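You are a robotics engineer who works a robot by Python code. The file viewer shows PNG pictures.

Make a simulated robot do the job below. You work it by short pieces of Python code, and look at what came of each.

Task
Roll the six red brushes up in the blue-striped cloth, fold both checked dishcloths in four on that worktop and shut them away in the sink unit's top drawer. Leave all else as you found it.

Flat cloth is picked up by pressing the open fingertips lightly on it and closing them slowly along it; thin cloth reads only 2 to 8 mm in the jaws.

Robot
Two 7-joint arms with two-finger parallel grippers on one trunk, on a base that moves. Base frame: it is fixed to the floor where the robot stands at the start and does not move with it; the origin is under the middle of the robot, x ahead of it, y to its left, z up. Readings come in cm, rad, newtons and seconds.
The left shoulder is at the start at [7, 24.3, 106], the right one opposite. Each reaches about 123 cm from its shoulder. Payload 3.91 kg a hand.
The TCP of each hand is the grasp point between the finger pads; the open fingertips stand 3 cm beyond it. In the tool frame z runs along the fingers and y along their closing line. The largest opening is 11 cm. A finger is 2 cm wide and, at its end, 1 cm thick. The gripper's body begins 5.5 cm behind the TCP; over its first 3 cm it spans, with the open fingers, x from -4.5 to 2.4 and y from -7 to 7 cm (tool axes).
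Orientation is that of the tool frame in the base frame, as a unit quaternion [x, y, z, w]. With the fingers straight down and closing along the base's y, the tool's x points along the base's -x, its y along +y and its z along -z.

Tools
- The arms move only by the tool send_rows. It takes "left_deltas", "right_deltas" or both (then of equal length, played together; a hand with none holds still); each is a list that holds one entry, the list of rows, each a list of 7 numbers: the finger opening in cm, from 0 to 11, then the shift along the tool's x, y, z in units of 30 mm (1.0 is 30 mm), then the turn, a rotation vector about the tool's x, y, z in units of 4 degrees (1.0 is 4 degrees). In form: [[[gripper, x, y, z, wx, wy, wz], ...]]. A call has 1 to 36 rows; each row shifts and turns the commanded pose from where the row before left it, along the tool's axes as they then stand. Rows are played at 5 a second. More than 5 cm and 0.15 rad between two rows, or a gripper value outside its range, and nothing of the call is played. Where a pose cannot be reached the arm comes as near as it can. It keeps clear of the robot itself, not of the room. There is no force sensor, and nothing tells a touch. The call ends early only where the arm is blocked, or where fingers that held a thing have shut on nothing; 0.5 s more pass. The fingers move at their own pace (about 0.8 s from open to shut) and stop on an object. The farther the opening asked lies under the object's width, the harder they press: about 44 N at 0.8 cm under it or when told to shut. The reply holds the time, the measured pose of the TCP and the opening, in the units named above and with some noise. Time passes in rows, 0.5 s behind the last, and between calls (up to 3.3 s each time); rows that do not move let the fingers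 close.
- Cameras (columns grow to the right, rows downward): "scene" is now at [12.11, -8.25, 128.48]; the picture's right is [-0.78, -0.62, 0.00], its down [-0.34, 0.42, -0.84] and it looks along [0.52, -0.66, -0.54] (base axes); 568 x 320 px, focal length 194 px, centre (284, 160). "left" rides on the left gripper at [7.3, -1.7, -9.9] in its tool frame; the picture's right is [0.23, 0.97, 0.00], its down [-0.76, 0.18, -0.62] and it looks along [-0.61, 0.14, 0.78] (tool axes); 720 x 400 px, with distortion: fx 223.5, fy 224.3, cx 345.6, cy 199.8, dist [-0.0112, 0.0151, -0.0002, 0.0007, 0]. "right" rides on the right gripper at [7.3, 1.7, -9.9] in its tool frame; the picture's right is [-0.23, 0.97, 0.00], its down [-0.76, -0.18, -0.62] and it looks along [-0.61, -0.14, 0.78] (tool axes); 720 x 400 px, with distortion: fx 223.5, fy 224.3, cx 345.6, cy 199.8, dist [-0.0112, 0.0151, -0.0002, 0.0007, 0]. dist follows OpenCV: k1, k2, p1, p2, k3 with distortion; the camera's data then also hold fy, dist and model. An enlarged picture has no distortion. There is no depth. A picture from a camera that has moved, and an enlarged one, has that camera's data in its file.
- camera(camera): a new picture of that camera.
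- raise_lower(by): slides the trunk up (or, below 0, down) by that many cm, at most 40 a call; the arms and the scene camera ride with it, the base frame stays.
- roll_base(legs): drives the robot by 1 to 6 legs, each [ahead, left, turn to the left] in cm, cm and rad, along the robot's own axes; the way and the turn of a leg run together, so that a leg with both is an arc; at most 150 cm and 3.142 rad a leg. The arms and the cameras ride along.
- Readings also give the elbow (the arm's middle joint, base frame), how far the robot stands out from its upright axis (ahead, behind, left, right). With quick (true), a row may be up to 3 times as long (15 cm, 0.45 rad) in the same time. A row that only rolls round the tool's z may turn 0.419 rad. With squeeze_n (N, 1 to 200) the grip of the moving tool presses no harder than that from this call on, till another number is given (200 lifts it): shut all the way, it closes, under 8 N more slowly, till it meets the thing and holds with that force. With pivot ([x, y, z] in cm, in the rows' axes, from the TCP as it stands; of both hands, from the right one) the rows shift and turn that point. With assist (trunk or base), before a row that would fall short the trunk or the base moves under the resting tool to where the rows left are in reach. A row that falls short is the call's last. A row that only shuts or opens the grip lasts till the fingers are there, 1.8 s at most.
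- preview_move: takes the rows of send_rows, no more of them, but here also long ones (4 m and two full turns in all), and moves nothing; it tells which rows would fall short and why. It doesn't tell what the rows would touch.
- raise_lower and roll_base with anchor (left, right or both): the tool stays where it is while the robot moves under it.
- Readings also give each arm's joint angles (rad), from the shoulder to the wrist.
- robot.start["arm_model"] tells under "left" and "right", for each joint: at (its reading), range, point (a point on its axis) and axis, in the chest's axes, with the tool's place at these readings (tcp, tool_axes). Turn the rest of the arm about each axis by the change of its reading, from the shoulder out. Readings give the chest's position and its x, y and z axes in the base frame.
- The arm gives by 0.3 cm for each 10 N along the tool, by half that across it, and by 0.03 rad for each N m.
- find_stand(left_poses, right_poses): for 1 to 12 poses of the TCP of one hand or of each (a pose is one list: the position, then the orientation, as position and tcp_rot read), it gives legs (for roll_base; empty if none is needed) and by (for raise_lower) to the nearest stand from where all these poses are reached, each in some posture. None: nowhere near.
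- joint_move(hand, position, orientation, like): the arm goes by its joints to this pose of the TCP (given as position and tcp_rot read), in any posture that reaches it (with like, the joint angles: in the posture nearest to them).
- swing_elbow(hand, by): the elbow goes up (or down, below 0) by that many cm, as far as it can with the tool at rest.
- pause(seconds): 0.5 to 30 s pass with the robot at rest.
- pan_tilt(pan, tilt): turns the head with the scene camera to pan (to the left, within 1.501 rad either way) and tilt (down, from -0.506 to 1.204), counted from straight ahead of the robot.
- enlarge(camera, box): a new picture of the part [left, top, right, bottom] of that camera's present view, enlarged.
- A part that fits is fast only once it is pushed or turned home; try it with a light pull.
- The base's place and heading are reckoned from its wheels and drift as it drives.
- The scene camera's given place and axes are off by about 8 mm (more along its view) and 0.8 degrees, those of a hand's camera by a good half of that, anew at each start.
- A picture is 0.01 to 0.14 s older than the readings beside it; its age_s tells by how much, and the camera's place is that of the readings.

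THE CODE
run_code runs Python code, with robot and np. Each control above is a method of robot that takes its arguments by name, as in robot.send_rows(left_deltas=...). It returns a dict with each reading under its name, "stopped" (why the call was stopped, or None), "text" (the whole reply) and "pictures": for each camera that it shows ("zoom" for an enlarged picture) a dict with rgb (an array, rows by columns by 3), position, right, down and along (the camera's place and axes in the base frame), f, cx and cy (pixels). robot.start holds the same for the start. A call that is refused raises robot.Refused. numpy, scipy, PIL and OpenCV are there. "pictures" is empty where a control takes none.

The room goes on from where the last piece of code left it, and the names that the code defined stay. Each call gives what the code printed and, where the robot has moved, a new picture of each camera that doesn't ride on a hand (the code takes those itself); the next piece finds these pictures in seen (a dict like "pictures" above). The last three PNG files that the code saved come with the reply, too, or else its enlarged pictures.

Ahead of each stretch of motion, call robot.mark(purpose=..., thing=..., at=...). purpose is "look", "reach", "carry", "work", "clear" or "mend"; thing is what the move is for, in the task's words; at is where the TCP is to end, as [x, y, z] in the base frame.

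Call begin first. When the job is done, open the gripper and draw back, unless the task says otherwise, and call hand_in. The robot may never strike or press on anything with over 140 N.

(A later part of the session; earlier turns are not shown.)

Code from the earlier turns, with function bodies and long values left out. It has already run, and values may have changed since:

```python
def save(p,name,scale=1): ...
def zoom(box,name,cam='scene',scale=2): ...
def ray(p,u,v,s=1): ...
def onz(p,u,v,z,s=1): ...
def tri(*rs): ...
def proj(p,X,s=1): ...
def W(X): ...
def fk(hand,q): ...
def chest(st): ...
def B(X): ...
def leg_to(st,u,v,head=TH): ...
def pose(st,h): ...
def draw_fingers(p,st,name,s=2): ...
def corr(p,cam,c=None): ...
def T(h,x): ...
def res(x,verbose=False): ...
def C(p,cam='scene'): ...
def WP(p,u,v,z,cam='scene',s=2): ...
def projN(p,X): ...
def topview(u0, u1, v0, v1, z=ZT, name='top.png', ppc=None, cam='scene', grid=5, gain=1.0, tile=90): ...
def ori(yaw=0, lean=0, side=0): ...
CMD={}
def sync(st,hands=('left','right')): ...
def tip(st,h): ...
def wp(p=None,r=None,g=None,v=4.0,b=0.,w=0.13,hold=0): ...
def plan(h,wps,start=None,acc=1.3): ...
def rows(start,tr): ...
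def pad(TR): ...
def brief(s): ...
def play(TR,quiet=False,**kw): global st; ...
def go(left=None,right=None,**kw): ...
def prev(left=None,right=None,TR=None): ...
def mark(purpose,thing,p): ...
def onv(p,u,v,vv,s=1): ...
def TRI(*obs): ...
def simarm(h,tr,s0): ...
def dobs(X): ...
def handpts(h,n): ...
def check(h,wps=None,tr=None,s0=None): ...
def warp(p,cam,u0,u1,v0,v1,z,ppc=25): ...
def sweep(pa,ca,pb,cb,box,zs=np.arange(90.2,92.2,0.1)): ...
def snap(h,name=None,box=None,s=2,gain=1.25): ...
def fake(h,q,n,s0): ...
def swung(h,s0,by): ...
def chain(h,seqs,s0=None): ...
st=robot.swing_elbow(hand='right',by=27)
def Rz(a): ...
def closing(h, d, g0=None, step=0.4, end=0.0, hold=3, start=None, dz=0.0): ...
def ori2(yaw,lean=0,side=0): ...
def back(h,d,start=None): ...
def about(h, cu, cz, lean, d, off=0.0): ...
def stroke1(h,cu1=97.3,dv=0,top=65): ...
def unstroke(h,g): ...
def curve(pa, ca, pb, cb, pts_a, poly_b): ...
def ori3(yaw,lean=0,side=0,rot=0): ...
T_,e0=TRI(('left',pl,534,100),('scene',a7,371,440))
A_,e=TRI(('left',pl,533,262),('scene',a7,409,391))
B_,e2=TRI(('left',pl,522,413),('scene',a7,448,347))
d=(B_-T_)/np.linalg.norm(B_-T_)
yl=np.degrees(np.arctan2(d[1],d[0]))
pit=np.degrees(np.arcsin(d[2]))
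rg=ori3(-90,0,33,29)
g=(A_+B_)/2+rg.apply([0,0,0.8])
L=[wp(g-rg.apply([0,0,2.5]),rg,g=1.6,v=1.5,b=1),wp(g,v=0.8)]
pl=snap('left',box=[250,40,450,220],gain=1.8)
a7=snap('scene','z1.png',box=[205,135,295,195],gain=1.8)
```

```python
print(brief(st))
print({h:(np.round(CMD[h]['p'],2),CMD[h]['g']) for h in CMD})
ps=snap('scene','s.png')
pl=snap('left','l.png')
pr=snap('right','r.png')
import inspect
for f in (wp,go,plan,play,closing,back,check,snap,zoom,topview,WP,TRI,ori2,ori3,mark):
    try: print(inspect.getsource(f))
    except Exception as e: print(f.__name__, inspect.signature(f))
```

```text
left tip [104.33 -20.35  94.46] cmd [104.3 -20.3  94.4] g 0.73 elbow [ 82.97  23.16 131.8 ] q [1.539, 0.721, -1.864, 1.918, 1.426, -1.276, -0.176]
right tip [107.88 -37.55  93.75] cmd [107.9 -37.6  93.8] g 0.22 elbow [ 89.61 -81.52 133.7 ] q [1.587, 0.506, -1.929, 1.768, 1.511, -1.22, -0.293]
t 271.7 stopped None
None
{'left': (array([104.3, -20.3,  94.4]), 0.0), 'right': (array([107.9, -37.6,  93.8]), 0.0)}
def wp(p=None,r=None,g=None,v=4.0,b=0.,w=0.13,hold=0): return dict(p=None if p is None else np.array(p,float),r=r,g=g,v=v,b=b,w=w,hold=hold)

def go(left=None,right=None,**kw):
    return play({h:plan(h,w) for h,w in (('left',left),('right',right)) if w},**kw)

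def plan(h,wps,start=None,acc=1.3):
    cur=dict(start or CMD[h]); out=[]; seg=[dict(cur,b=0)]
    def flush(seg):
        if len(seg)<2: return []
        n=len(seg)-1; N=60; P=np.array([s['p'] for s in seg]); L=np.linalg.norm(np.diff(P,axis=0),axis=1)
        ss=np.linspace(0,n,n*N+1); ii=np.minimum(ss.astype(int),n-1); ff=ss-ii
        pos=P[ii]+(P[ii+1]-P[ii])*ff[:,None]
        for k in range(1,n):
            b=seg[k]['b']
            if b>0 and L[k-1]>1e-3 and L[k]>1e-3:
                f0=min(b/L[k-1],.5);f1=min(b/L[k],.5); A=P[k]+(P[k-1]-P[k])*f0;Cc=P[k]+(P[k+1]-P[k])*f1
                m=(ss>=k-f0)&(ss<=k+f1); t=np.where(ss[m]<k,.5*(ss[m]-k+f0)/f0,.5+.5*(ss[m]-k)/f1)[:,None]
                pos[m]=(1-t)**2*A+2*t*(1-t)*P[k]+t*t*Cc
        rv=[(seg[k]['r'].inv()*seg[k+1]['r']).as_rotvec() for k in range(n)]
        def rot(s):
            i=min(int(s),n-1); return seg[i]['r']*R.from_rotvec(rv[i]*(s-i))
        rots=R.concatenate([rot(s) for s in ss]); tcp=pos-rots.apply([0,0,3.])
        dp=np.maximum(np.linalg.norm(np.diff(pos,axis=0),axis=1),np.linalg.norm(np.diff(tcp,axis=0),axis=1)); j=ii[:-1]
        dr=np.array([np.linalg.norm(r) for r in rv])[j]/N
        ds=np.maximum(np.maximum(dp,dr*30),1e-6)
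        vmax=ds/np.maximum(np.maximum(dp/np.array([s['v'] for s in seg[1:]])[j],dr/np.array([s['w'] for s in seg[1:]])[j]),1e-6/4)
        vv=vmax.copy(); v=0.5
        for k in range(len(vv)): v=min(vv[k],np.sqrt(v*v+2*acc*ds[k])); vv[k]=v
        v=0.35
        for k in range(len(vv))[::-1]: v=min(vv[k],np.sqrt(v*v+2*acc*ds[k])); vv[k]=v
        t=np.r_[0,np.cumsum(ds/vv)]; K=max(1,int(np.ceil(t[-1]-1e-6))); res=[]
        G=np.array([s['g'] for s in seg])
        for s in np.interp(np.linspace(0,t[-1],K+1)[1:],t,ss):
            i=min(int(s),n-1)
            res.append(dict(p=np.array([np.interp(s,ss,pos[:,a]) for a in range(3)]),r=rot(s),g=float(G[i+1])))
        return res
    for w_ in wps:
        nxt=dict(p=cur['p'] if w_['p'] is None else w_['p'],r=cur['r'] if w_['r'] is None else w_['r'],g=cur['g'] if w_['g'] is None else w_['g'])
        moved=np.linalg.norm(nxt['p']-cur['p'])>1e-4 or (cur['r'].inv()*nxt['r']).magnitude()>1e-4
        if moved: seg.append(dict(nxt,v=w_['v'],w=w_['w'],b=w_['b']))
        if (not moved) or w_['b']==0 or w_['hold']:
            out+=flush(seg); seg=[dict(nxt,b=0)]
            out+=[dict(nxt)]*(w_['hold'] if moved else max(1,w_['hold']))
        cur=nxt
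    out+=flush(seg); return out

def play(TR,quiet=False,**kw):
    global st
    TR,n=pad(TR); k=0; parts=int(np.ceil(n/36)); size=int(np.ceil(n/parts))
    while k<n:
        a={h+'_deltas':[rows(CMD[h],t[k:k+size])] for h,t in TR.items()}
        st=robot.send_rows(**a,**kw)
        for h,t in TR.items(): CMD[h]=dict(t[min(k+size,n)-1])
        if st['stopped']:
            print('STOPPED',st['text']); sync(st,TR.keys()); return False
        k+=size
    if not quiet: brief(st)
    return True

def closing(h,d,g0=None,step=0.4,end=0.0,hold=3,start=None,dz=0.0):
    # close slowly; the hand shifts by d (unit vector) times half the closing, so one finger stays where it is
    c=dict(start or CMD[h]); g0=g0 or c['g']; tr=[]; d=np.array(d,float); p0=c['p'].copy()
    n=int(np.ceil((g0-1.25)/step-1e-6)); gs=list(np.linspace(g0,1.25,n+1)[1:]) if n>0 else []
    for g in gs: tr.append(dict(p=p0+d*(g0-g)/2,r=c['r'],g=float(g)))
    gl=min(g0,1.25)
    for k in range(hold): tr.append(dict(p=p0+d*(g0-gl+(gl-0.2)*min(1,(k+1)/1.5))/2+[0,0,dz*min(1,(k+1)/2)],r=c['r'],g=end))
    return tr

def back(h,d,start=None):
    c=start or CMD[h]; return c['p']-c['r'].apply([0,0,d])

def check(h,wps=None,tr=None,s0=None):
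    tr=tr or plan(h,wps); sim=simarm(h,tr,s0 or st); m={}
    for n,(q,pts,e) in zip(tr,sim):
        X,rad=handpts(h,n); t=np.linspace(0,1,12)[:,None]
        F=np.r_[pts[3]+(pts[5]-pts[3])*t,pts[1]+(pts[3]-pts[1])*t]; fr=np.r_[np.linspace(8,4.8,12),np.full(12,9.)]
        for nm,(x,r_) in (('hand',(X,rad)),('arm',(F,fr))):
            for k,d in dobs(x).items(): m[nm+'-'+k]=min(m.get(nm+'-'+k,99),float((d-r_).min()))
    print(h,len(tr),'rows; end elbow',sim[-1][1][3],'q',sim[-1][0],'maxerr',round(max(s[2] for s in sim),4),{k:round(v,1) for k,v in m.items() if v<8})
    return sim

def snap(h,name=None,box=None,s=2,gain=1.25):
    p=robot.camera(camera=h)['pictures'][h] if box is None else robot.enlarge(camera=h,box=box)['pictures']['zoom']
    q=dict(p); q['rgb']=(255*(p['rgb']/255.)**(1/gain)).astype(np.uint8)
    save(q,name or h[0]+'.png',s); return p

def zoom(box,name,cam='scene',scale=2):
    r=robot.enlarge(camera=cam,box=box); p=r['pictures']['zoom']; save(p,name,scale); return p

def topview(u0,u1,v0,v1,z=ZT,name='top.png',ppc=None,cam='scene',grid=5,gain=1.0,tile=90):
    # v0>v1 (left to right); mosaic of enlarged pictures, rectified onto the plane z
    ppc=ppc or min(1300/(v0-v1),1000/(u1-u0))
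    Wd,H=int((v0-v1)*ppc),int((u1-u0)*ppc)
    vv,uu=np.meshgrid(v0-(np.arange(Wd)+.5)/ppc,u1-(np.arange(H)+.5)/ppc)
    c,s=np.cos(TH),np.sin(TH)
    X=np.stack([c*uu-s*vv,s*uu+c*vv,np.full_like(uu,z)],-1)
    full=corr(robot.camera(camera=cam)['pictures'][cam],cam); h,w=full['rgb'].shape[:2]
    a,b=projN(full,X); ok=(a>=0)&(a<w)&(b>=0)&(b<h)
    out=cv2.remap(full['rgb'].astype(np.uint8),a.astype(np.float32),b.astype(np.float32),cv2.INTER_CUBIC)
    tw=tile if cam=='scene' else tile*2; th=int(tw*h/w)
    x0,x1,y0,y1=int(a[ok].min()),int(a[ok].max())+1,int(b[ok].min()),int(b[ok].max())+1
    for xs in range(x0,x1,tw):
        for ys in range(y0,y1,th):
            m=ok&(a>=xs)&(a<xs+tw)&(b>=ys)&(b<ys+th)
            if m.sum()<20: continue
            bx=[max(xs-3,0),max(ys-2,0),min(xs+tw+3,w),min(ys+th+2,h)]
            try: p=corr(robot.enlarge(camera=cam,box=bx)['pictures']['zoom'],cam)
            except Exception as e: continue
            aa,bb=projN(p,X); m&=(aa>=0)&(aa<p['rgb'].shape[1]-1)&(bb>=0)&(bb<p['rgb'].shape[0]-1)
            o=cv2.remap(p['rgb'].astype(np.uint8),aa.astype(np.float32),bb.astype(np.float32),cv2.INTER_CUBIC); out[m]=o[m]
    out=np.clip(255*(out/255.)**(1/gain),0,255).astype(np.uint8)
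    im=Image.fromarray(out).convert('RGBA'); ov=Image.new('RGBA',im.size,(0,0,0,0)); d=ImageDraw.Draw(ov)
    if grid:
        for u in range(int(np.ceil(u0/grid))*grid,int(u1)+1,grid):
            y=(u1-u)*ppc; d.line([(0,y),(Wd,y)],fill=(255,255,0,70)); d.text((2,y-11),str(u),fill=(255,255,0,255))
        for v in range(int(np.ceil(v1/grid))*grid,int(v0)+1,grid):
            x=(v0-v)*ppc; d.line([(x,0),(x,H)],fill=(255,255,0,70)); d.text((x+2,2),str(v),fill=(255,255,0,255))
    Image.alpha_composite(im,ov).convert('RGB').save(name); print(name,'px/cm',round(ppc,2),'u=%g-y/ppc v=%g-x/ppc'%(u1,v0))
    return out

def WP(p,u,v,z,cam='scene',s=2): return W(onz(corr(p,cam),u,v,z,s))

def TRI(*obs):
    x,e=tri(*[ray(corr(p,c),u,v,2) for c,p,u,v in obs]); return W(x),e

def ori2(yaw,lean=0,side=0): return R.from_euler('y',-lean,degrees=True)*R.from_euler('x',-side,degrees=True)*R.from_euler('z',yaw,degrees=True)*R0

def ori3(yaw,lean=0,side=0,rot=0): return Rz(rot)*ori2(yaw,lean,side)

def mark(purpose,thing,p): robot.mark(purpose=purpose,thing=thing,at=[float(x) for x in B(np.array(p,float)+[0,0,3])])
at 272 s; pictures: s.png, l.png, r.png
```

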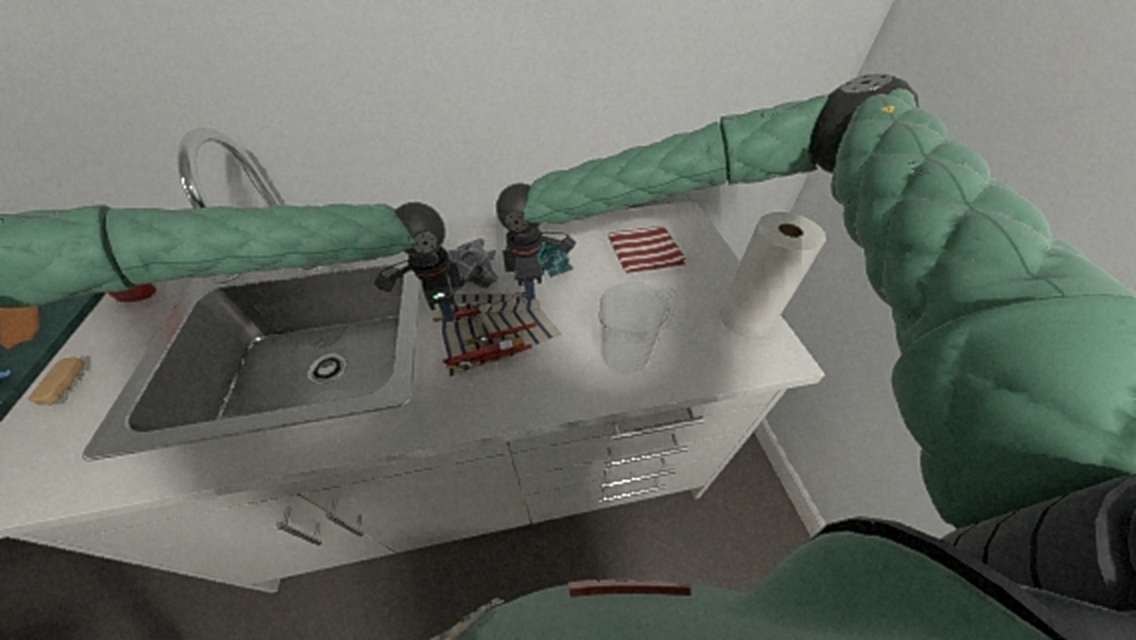

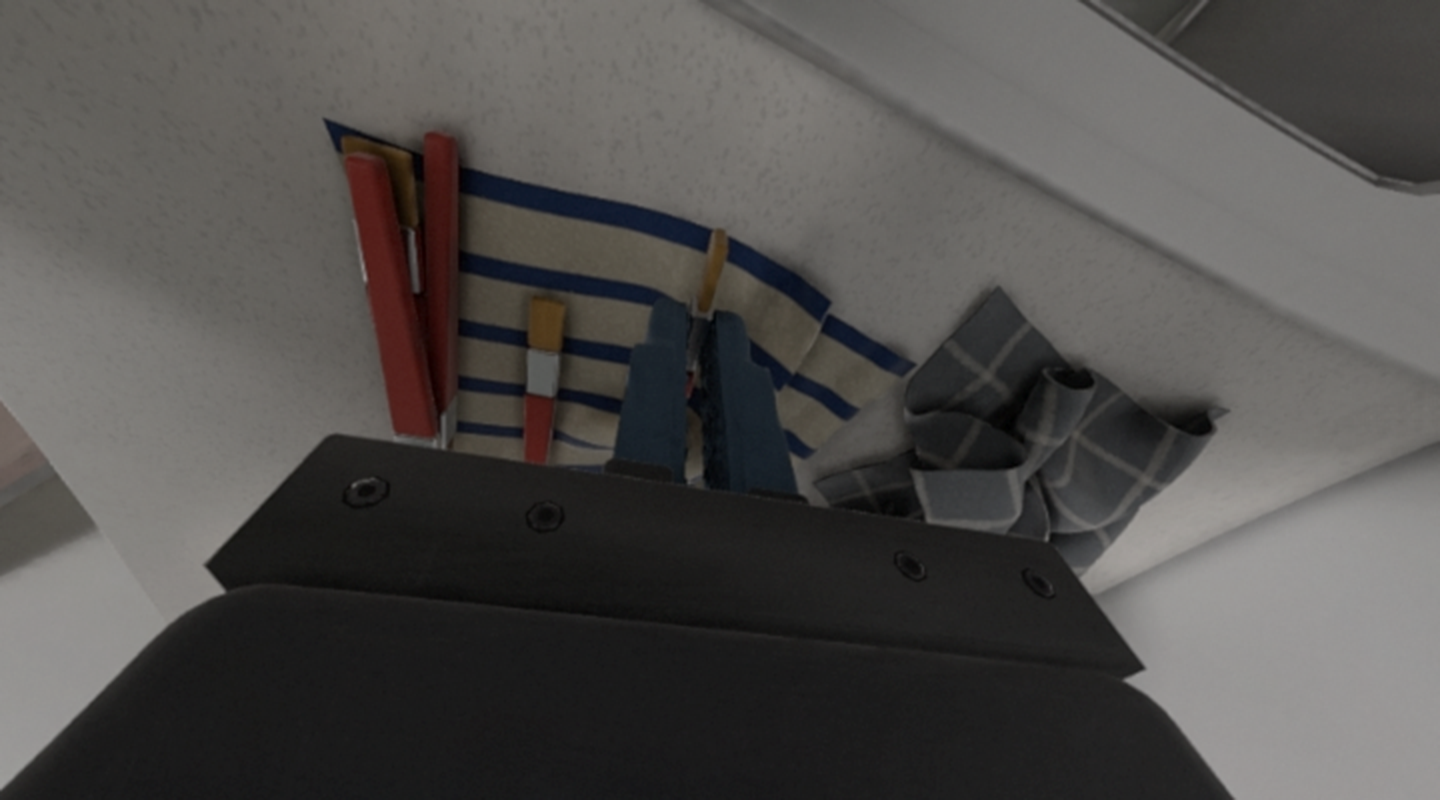

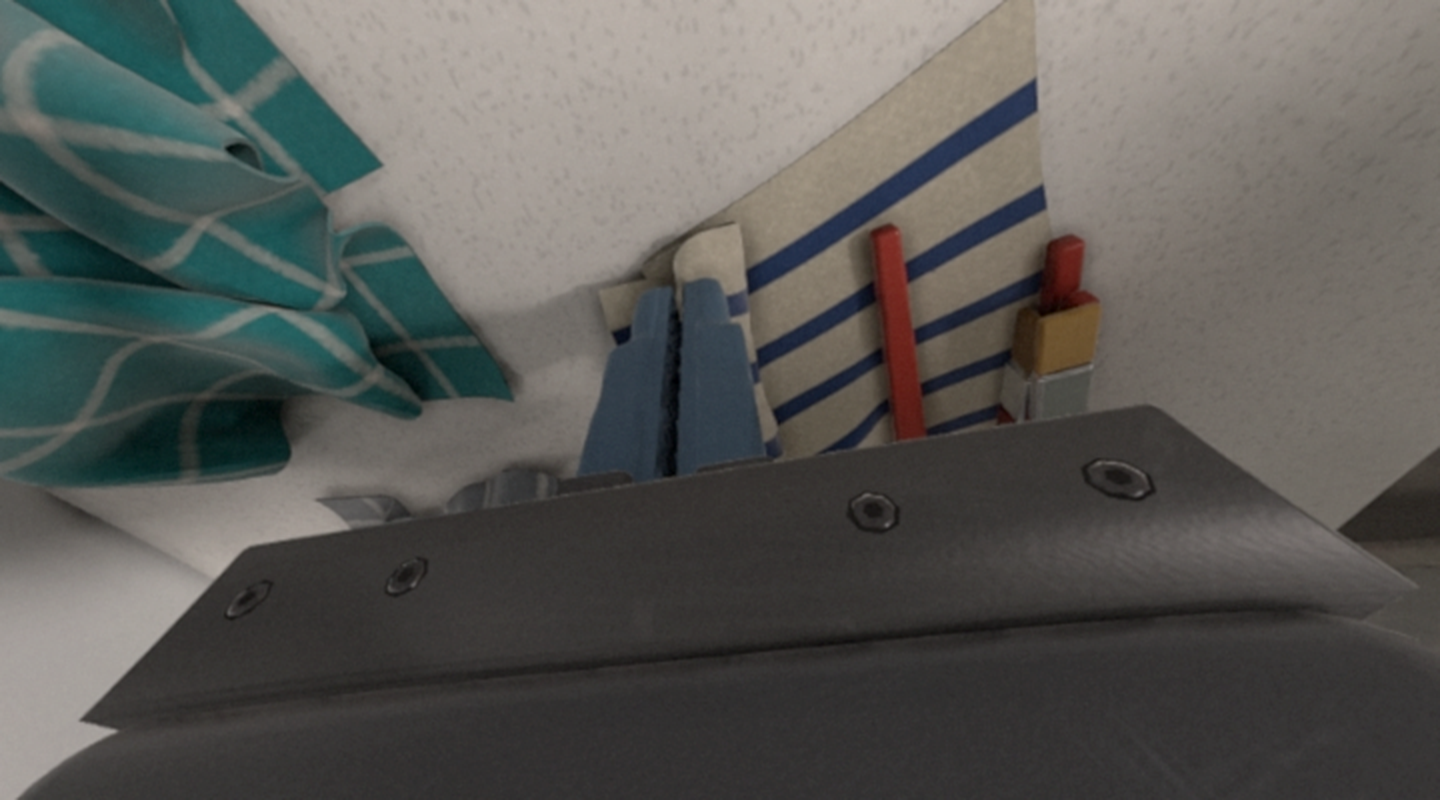

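```python
pz=snap('scene','z.png',box=[205,135,295,195],s=2,gain=1.5)
print(pz['rgb'].shape)
```

```text
(320, 568, 3)
at 272 s; pictures: z.png
```

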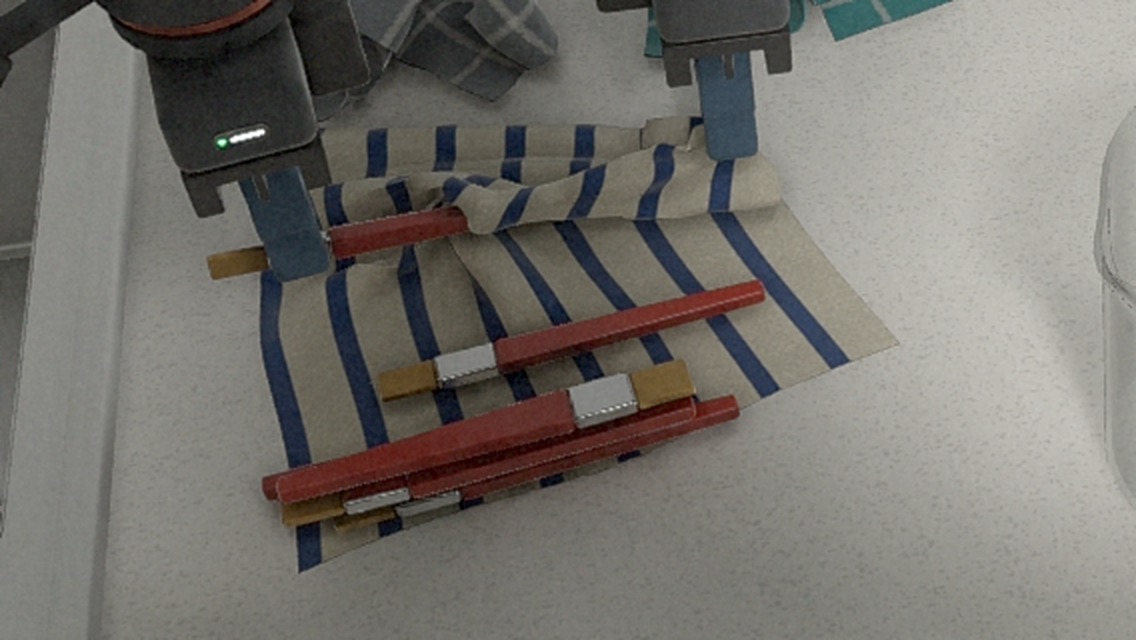

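```python
d=np.array([-0.17,0.985,0.03])
mark('mend','red brush',CMD['left']['p']+d*9)
go(left=[wp(CMD['left']['p']+d*4.5,v=1.2)])
pz=snap('scene','z.png',box=[200,135,290,195],s=2,gain=1.5)
```

```text
left tip [103.6  -15.86  94.54] cmd [103.53 -15.87  94.54] g 0.73 elbow [ 80.19  26.45 132.3 ] q [1.553, 0.799, -1.88, 1.95, 1.424, -1.267, -0.227]
right tip [107.89 -37.51  93.77] cmd [107.9 -37.6  93.8] g 0.22 elbow [ 89.61 -81.52 133.7 ] q [1.587, 0.506, -1.929, 1.768, 1.513, -1.22, -0.293]
t 273.4 stopped None
at 274 s; pictures: scene, z.png
```

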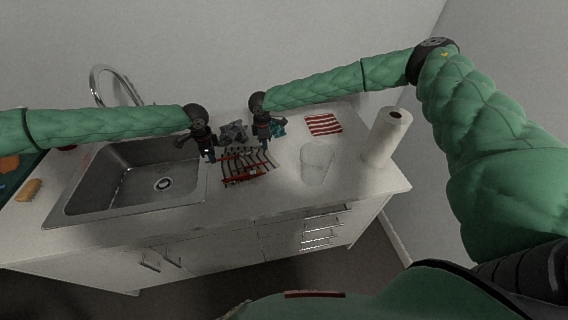

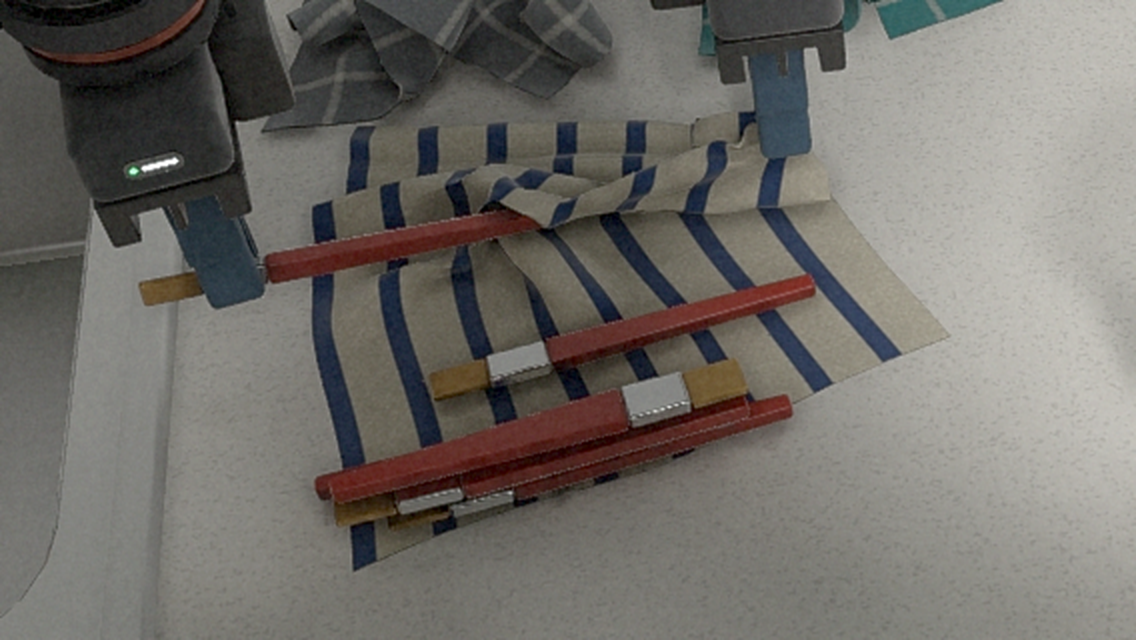

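```python
go(left=[wp(CMD['left']['p']+d*3.5+[0,0,0.5],v=1.5)])
pz=snap('scene','z.png',box=[195,135,290,195],s=2,gain=1.5)
pl=snap('left','l.png')
```

```text
left tip [102.95 -12.45  95.15] cmd [102.94 -12.42  95.14] g 0.73 elbow [ 77.76  28.9  132.5 ] q [1.559, 0.864, -1.876, 1.974, 1.424, -1.276, -0.269]
right tip [107.88 -37.55  93.75] cmd [107.9 -37.6  93.8] g 0.22 elbow [ 89.52 -81.56 133.7 ] q [1.587, 0.506, -1.929, 1.768, 1.513, -1.22, -0.295]
t 274.8 stopped None
at 275 s; pictures: scene, z.png, l.png
```

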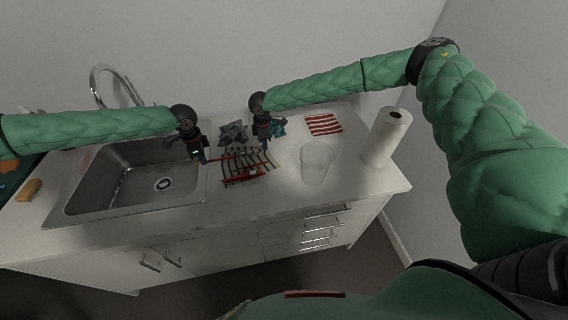

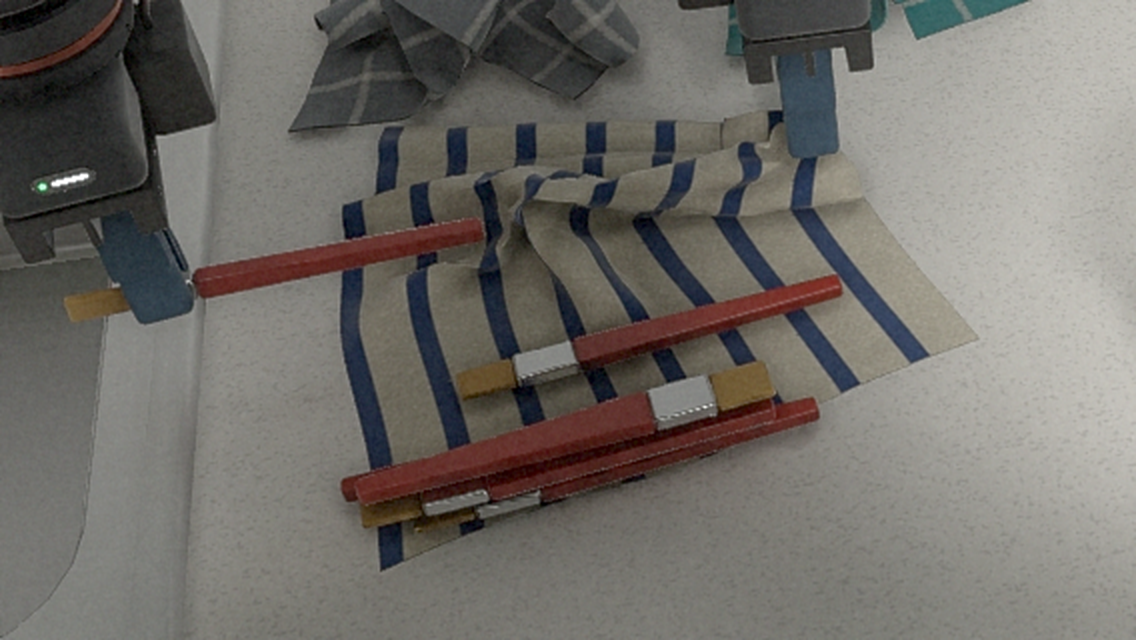

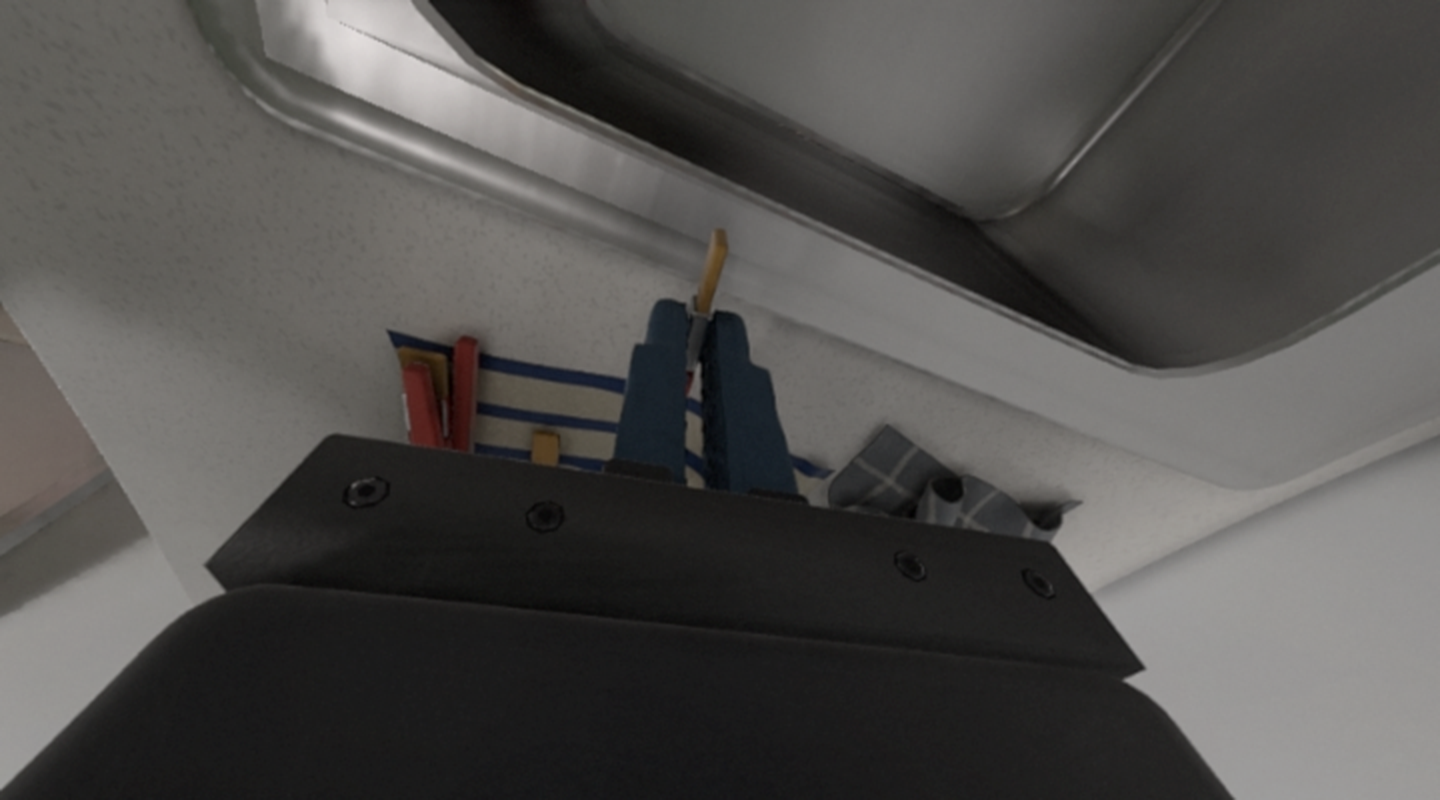

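```python
o=topview(86,118,-12,-48,z=91.6,gain=1.5,grid=2,tile=60)
pr=snap('right','r.png',box=[330,0,620,230],gain=1.4)
pl=snap('left','l.png',box=[170,140,370,250],gain=1.6)
```

```text
top.png px/cm 31.25 u=118-y/ppc v=-12-x/ppc
at 275 s; pictures: top.png, r.png, l.png
```

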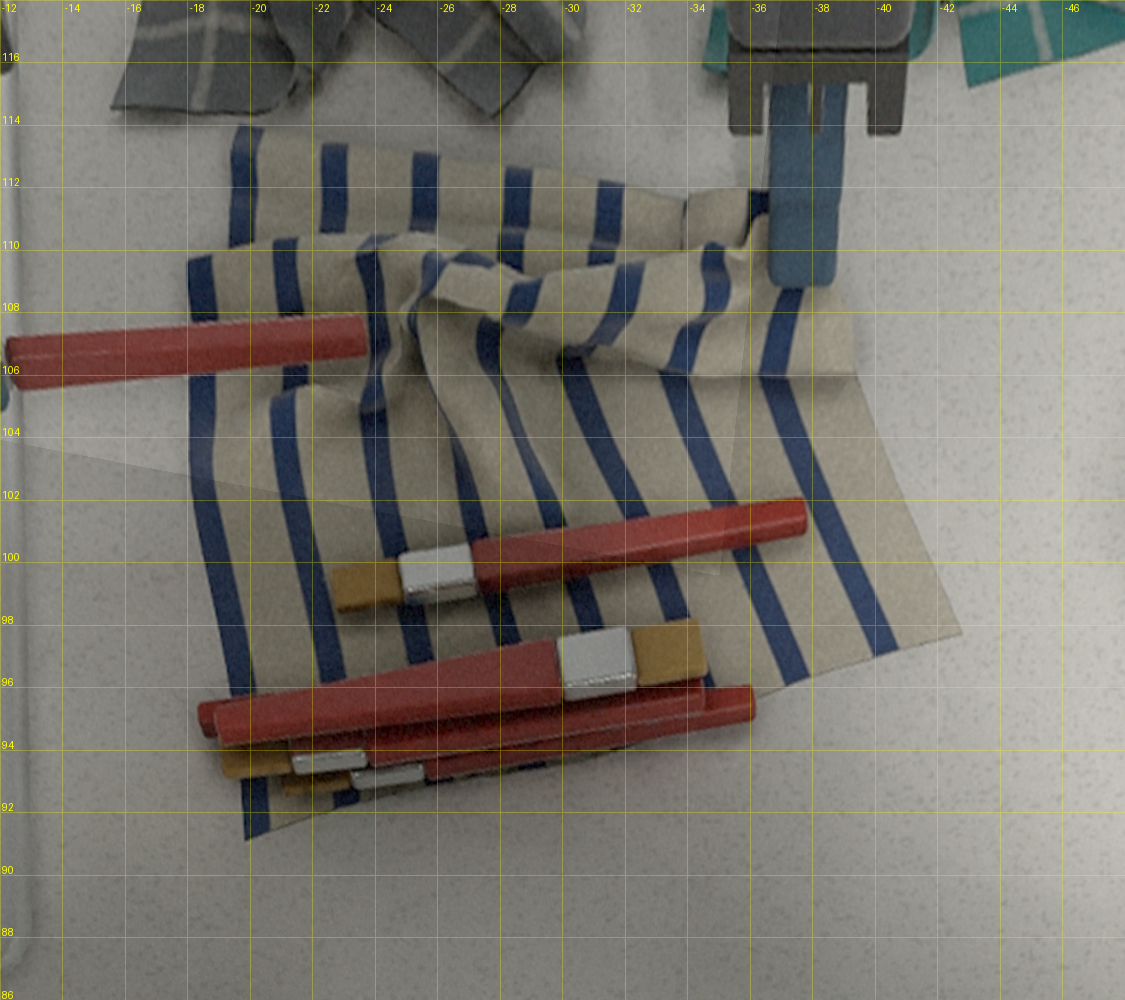

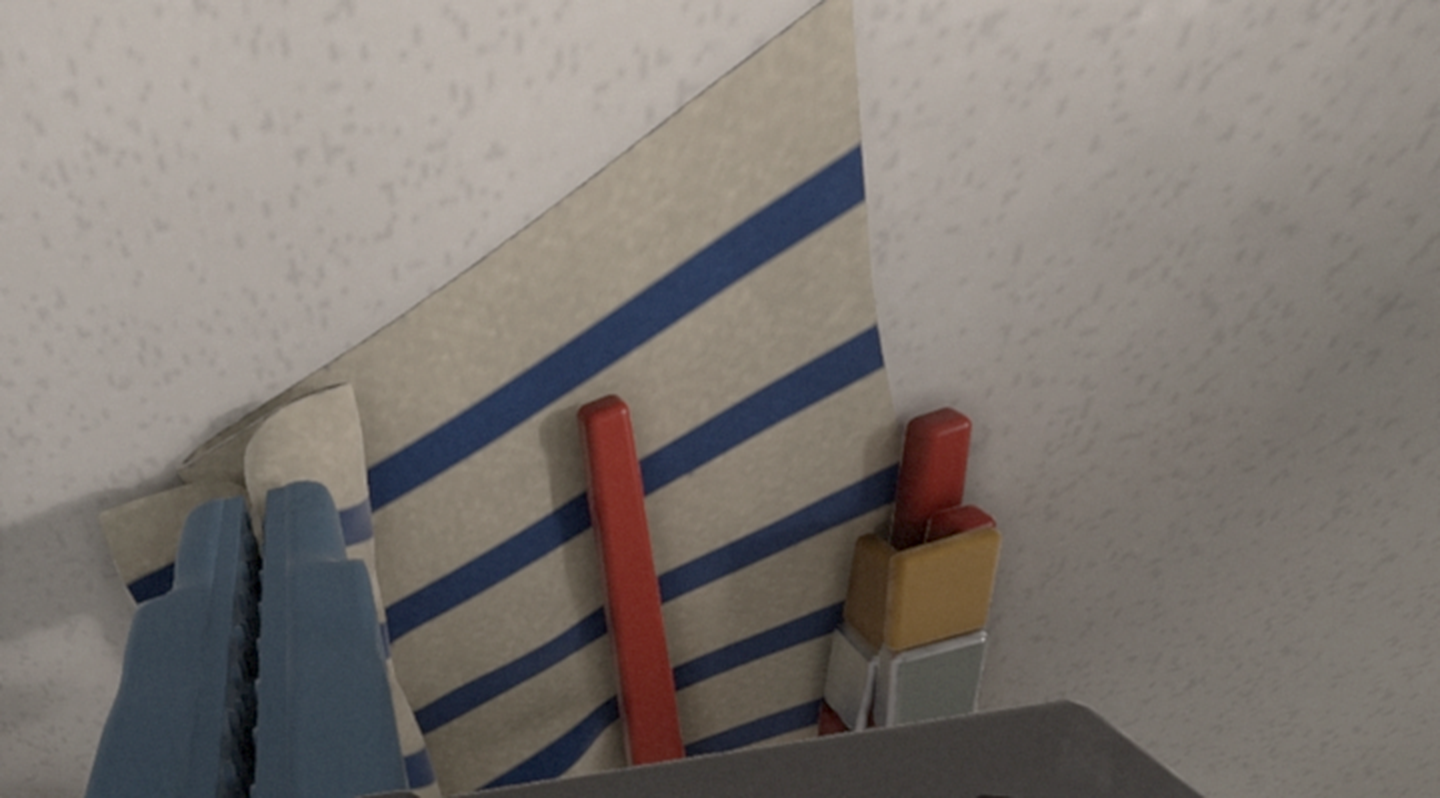

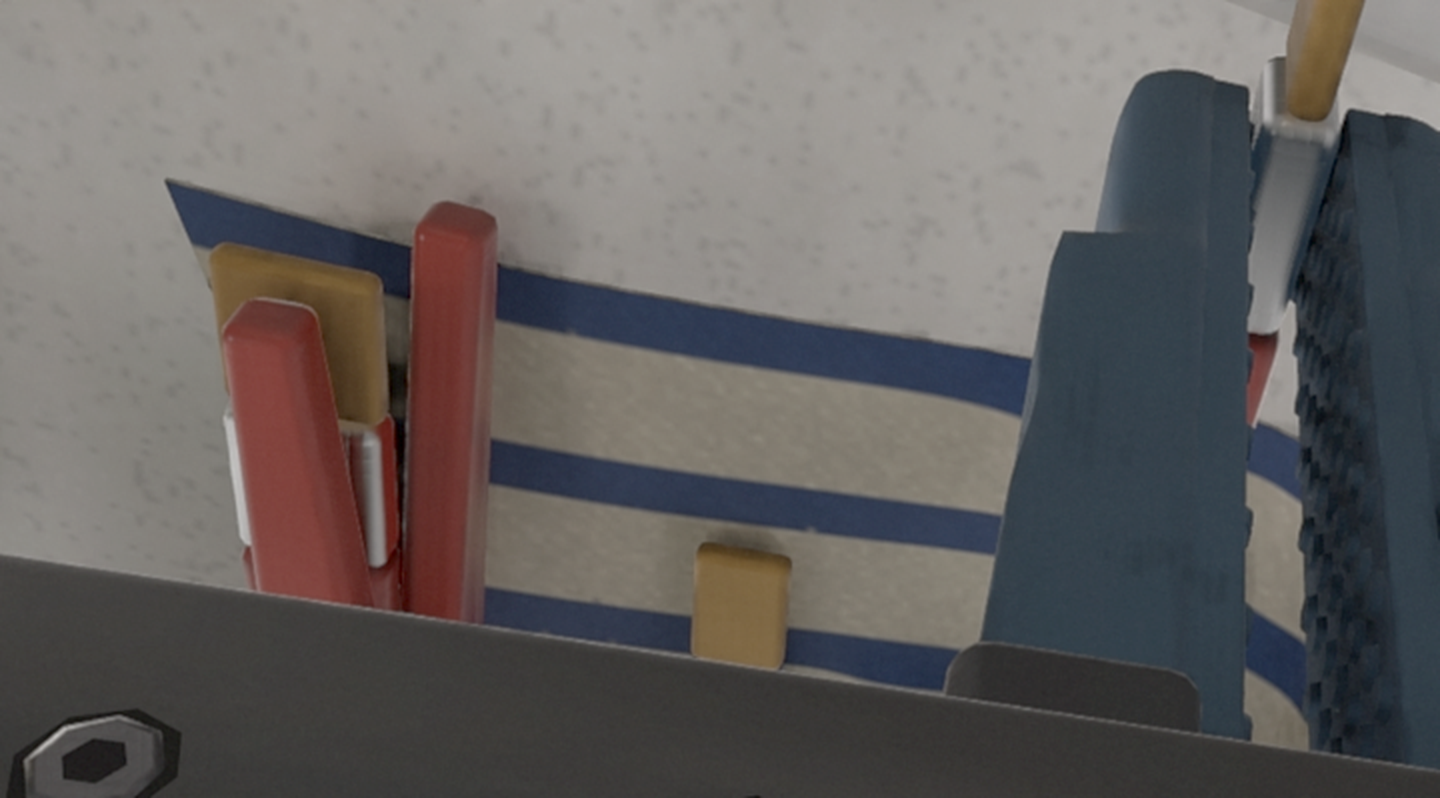

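```python
pz=snap('scene','z.png',box=[195,135,290,195],s=2,gain=1.5)
# held brush: intersect rays with the vertical plane through the grip
def onplane(p,cam,px,py,P0,n):
    a=WP(p,px,py,91,cam); b=WP(p,px,py,101,cam); t=np.dot(np.array(P0)-a,n)/np.dot(b-a,n); return a+t*(b-a)
n=Rz(10).apply([1,0,0]); P0=tip(st,'left')
for nm,px,py in (('head',68,309),('ferr',198,283),('end',482,231)):
    x=onplane(pz,'scene',px,py,P0,n); print(nm,np.round(x,2),np.round(x-P0,2))
# heap
print('bottom handle end',TRI(('scene',pz,817,403),('right',pr,940,415)))
print('top bristle near corner',TRI(('scene',pz,773,389),('right',pr,997,532)))
print('b2 handle end',TRI(('scene',pz,839,281),('right',pr,603,402)))
print('corner NR',WP(pz,977,339,91.1),'NL',WP(pz,381,570,91.1),TRI(('scene',pz,381,570),('left',pl,166,180)))
print('edge brush end',TRI(('scene',pz,343,484),('left',pl,455,212)))
print('top handle end',TRI(('scene',pz,357,482),('left',pl,272,305)))
print('b2 head',TRI(('scene',pz,460,382),('left',pl,744,549)))
```

```text
head [102.35  -9.07  95.45] [-0.6   3.38  0.3 ]
ferr [103.15 -13.62  95.04] [ 0.21 -1.17 -0.11]
end [105.   -24.09  93.83] [  2.05 -11.64  -1.32]
bottom handle end (array([ 95.72, -36.16,  91.62]), [0.01, 0.01])
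top bristle near corner (array([ 95.41, -34.58,  93.29]), [0.02, 0.02])
b2 handle end (array([101.69, -37.79,  91.6 ]), [0.02, 0.02])
corner NR [ 98.11 -42.78  91.1 ] NL [ 91.51 -19.74  91.1 ] (array([ 91.63, -19.76,  91.  ]), [0.06, 0.06])
edge brush end (array([ 95.11, -18.41,  91.71]), [0.05, 0.05])
top handle end (array([ 93.88, -19.28,  93.25]), [0.11, 0.11])
b2 head (array([ 99.32, -22.68,  91.5 ]), [0.07, 0.07])
at 275 s; pictures: z.png
```

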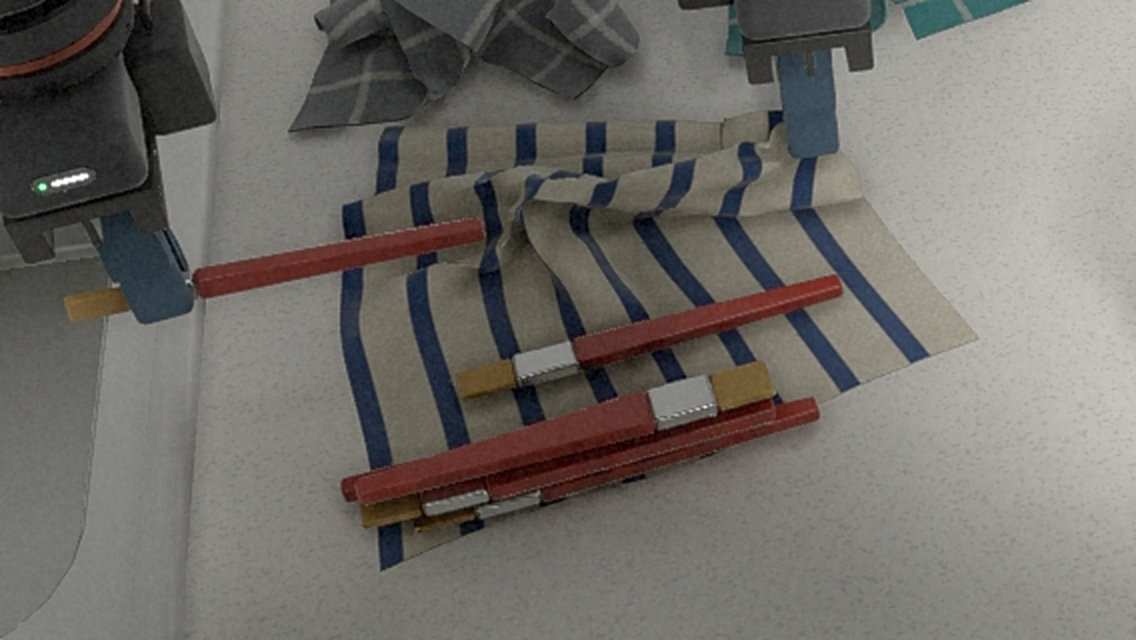

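```python
rL=ori3(-90,0,6,9)
wl=[wp([101.2,-24.5,94.6],rL,b=1.5,v=3),wp([100.9,-25.9,92.35],rL,v=1.5)]
wr=[wp([108.8,-40.2,92.6],ori3(90,0,0,8),v=1.0)]
check('left',wl); check('right',wr)
mark('mend','red brush',[100.9,-25.9,92.35])
go(left=wl,right=wr)
pz=snap('scene','z.png',box=[205,135,295,195],s=2,gain=1.5)
pl=snap('left','l.png',box=[230,90,470,240],gain=1.6)
```

```text
left 7 rows; end elbow [ 84.61  22.07 128.98] q [ 1.49  0.68 -1.85  1.97  1.38 -1.19 -0.1 ] maxerr 0.0001 {}
right 4 rows; end elbow [ 89.36 -82.51 133.37] q [ 1.58  0.54 -1.94  1.76  1.51 -1.2  -0.48] maxerr 0.0001 {}
left tip [100.96 -25.87  92.39] cmd [100.9  -25.9   92.35] g 0.73 elbow [ 83.86  21.8  129.7 ] q [1.492, 0.689, -1.857, 1.974, 1.375, -1.176, -0.101]
right tip [108.78 -40.19  92.59] cmd [108.8 -40.2  92.6] g 0.22 elbow [ 88.83 -83.04 133.3 ] q [1.581, 0.538, -1.943, 1.763, 1.492, -1.208, -0.466]
t 277.2 stopped None
at 277 s; pictures: scene, z.png, l.png
```

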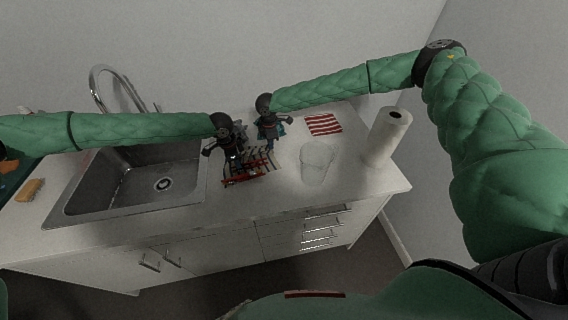

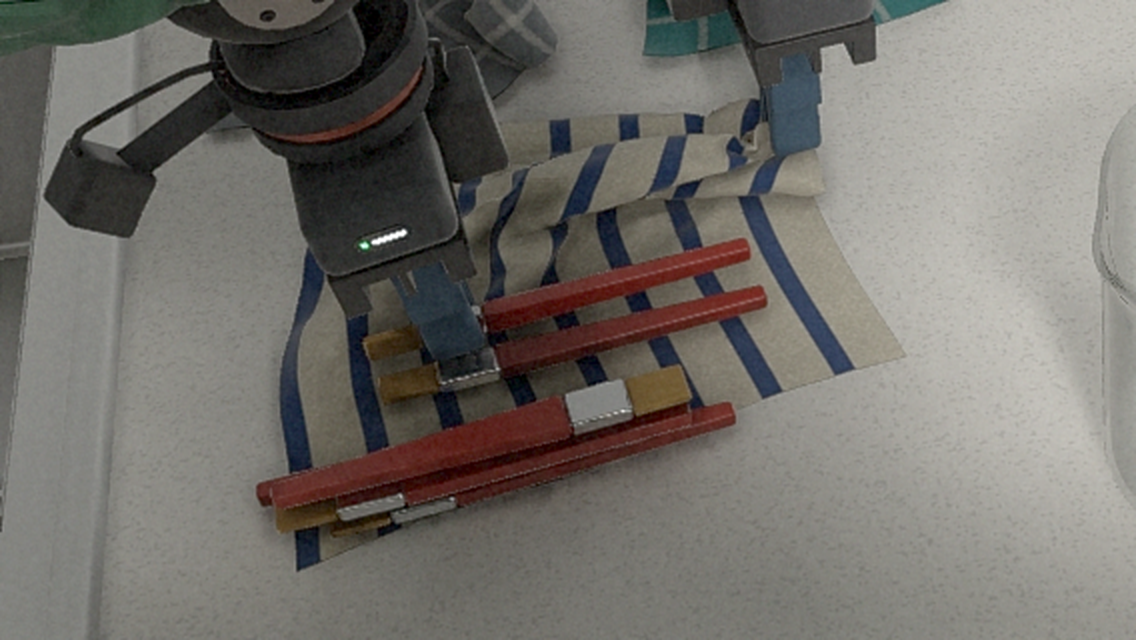

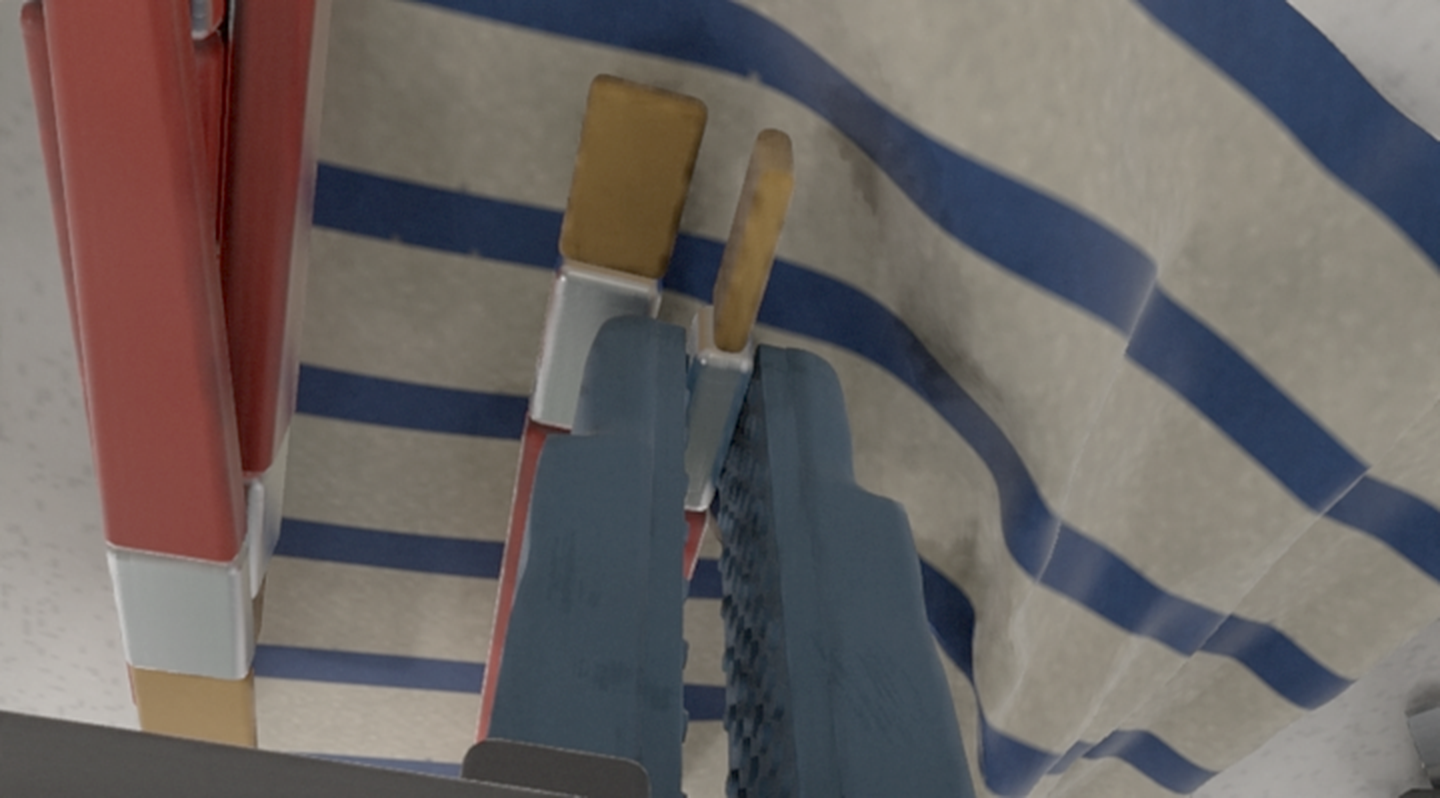

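```python
rR=ori3(90,0,0,8)
wl=[wp(g=1.8,hold=3),wp([100.9,-25.0,97],b=2,v=3),wp([91.5,-13.5,97],ori3(-90,0,6,12),g=3.4,v=4)]
wr=[wp(g=2.6,hold=3),wp([108.6,-40.2,97.5],b=2,v=2.2),wp([101,-33,97.8],rR,g=4.6,b=3,v=2.6),wp([95.0,-27.3,96.0],rR,v=2.6)]
check('left',wl); check('right',wr)
tl,tr_=plan('left',wl),plan('right',wr)
n=max(len(tl),len(tr_)); print([round(tl[min(i,len(tl)-1)]['p'][1]-tr_[min(i,len(tr_)-1)]['p'][1],1) for i in range(n)])
mark('mend','red brushes',[95,-27.3,91.55])
go(left=wl,right=wr)
pz=snap('scene','z.png',box=[205,135,295,195],s=2,gain=1.5)
pr=snap('right','r.png',box=[230,80,490,230],gain=1.5)
pl=snap('left','l.png',box=[230,80,490,230],gain=1.5)
```

```text
left 10 rows; end elbow [ 72.85  34.11 132.16] q [ 1.56  1.   -1.88  2.25  1.36 -1.22 -0.09] maxerr 0.0001 {}
right 14 rows; end elbow [ 92.79 -74.44 134.67] q [ 1.6   0.38 -1.91  1.97  1.46 -1.25 -0.1 ] maxerr 0.0001 {}
[np.float64(14.3), np.float64(14.3), np.float64(14.3), np.float64(14.5), np.float64(15.1), np.float64(16.9), np.float64(18.3), np.float64(19.6), np.float64(19.9), np.float64(19.3), np.float64(17.6), np.float64(16.0), np.float64(14.5), np.float64(13.8)]
left tip [ 91.58 -13.41  96.98] cmd [ 91.5 -13.5  97. ] g 3.41 elbow [ 72.26  33.54 132.8 ] q [1.548, 0.995, -1.888, 2.243, 1.346, -1.21, -0.094]
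right tip [ 94.86 -27.28  95.9 ] cmd [ 95.  -27.3  96. ] g 4.62 elbow [ 92.17 -74.93 134.6 ] q [1.592, 0.375, -1.916, 1.97, 1.443, -1.255, -0.091]
t 280.9 stopped None
at 281 s; pictures: scene, z.png, r.png, l.png
```

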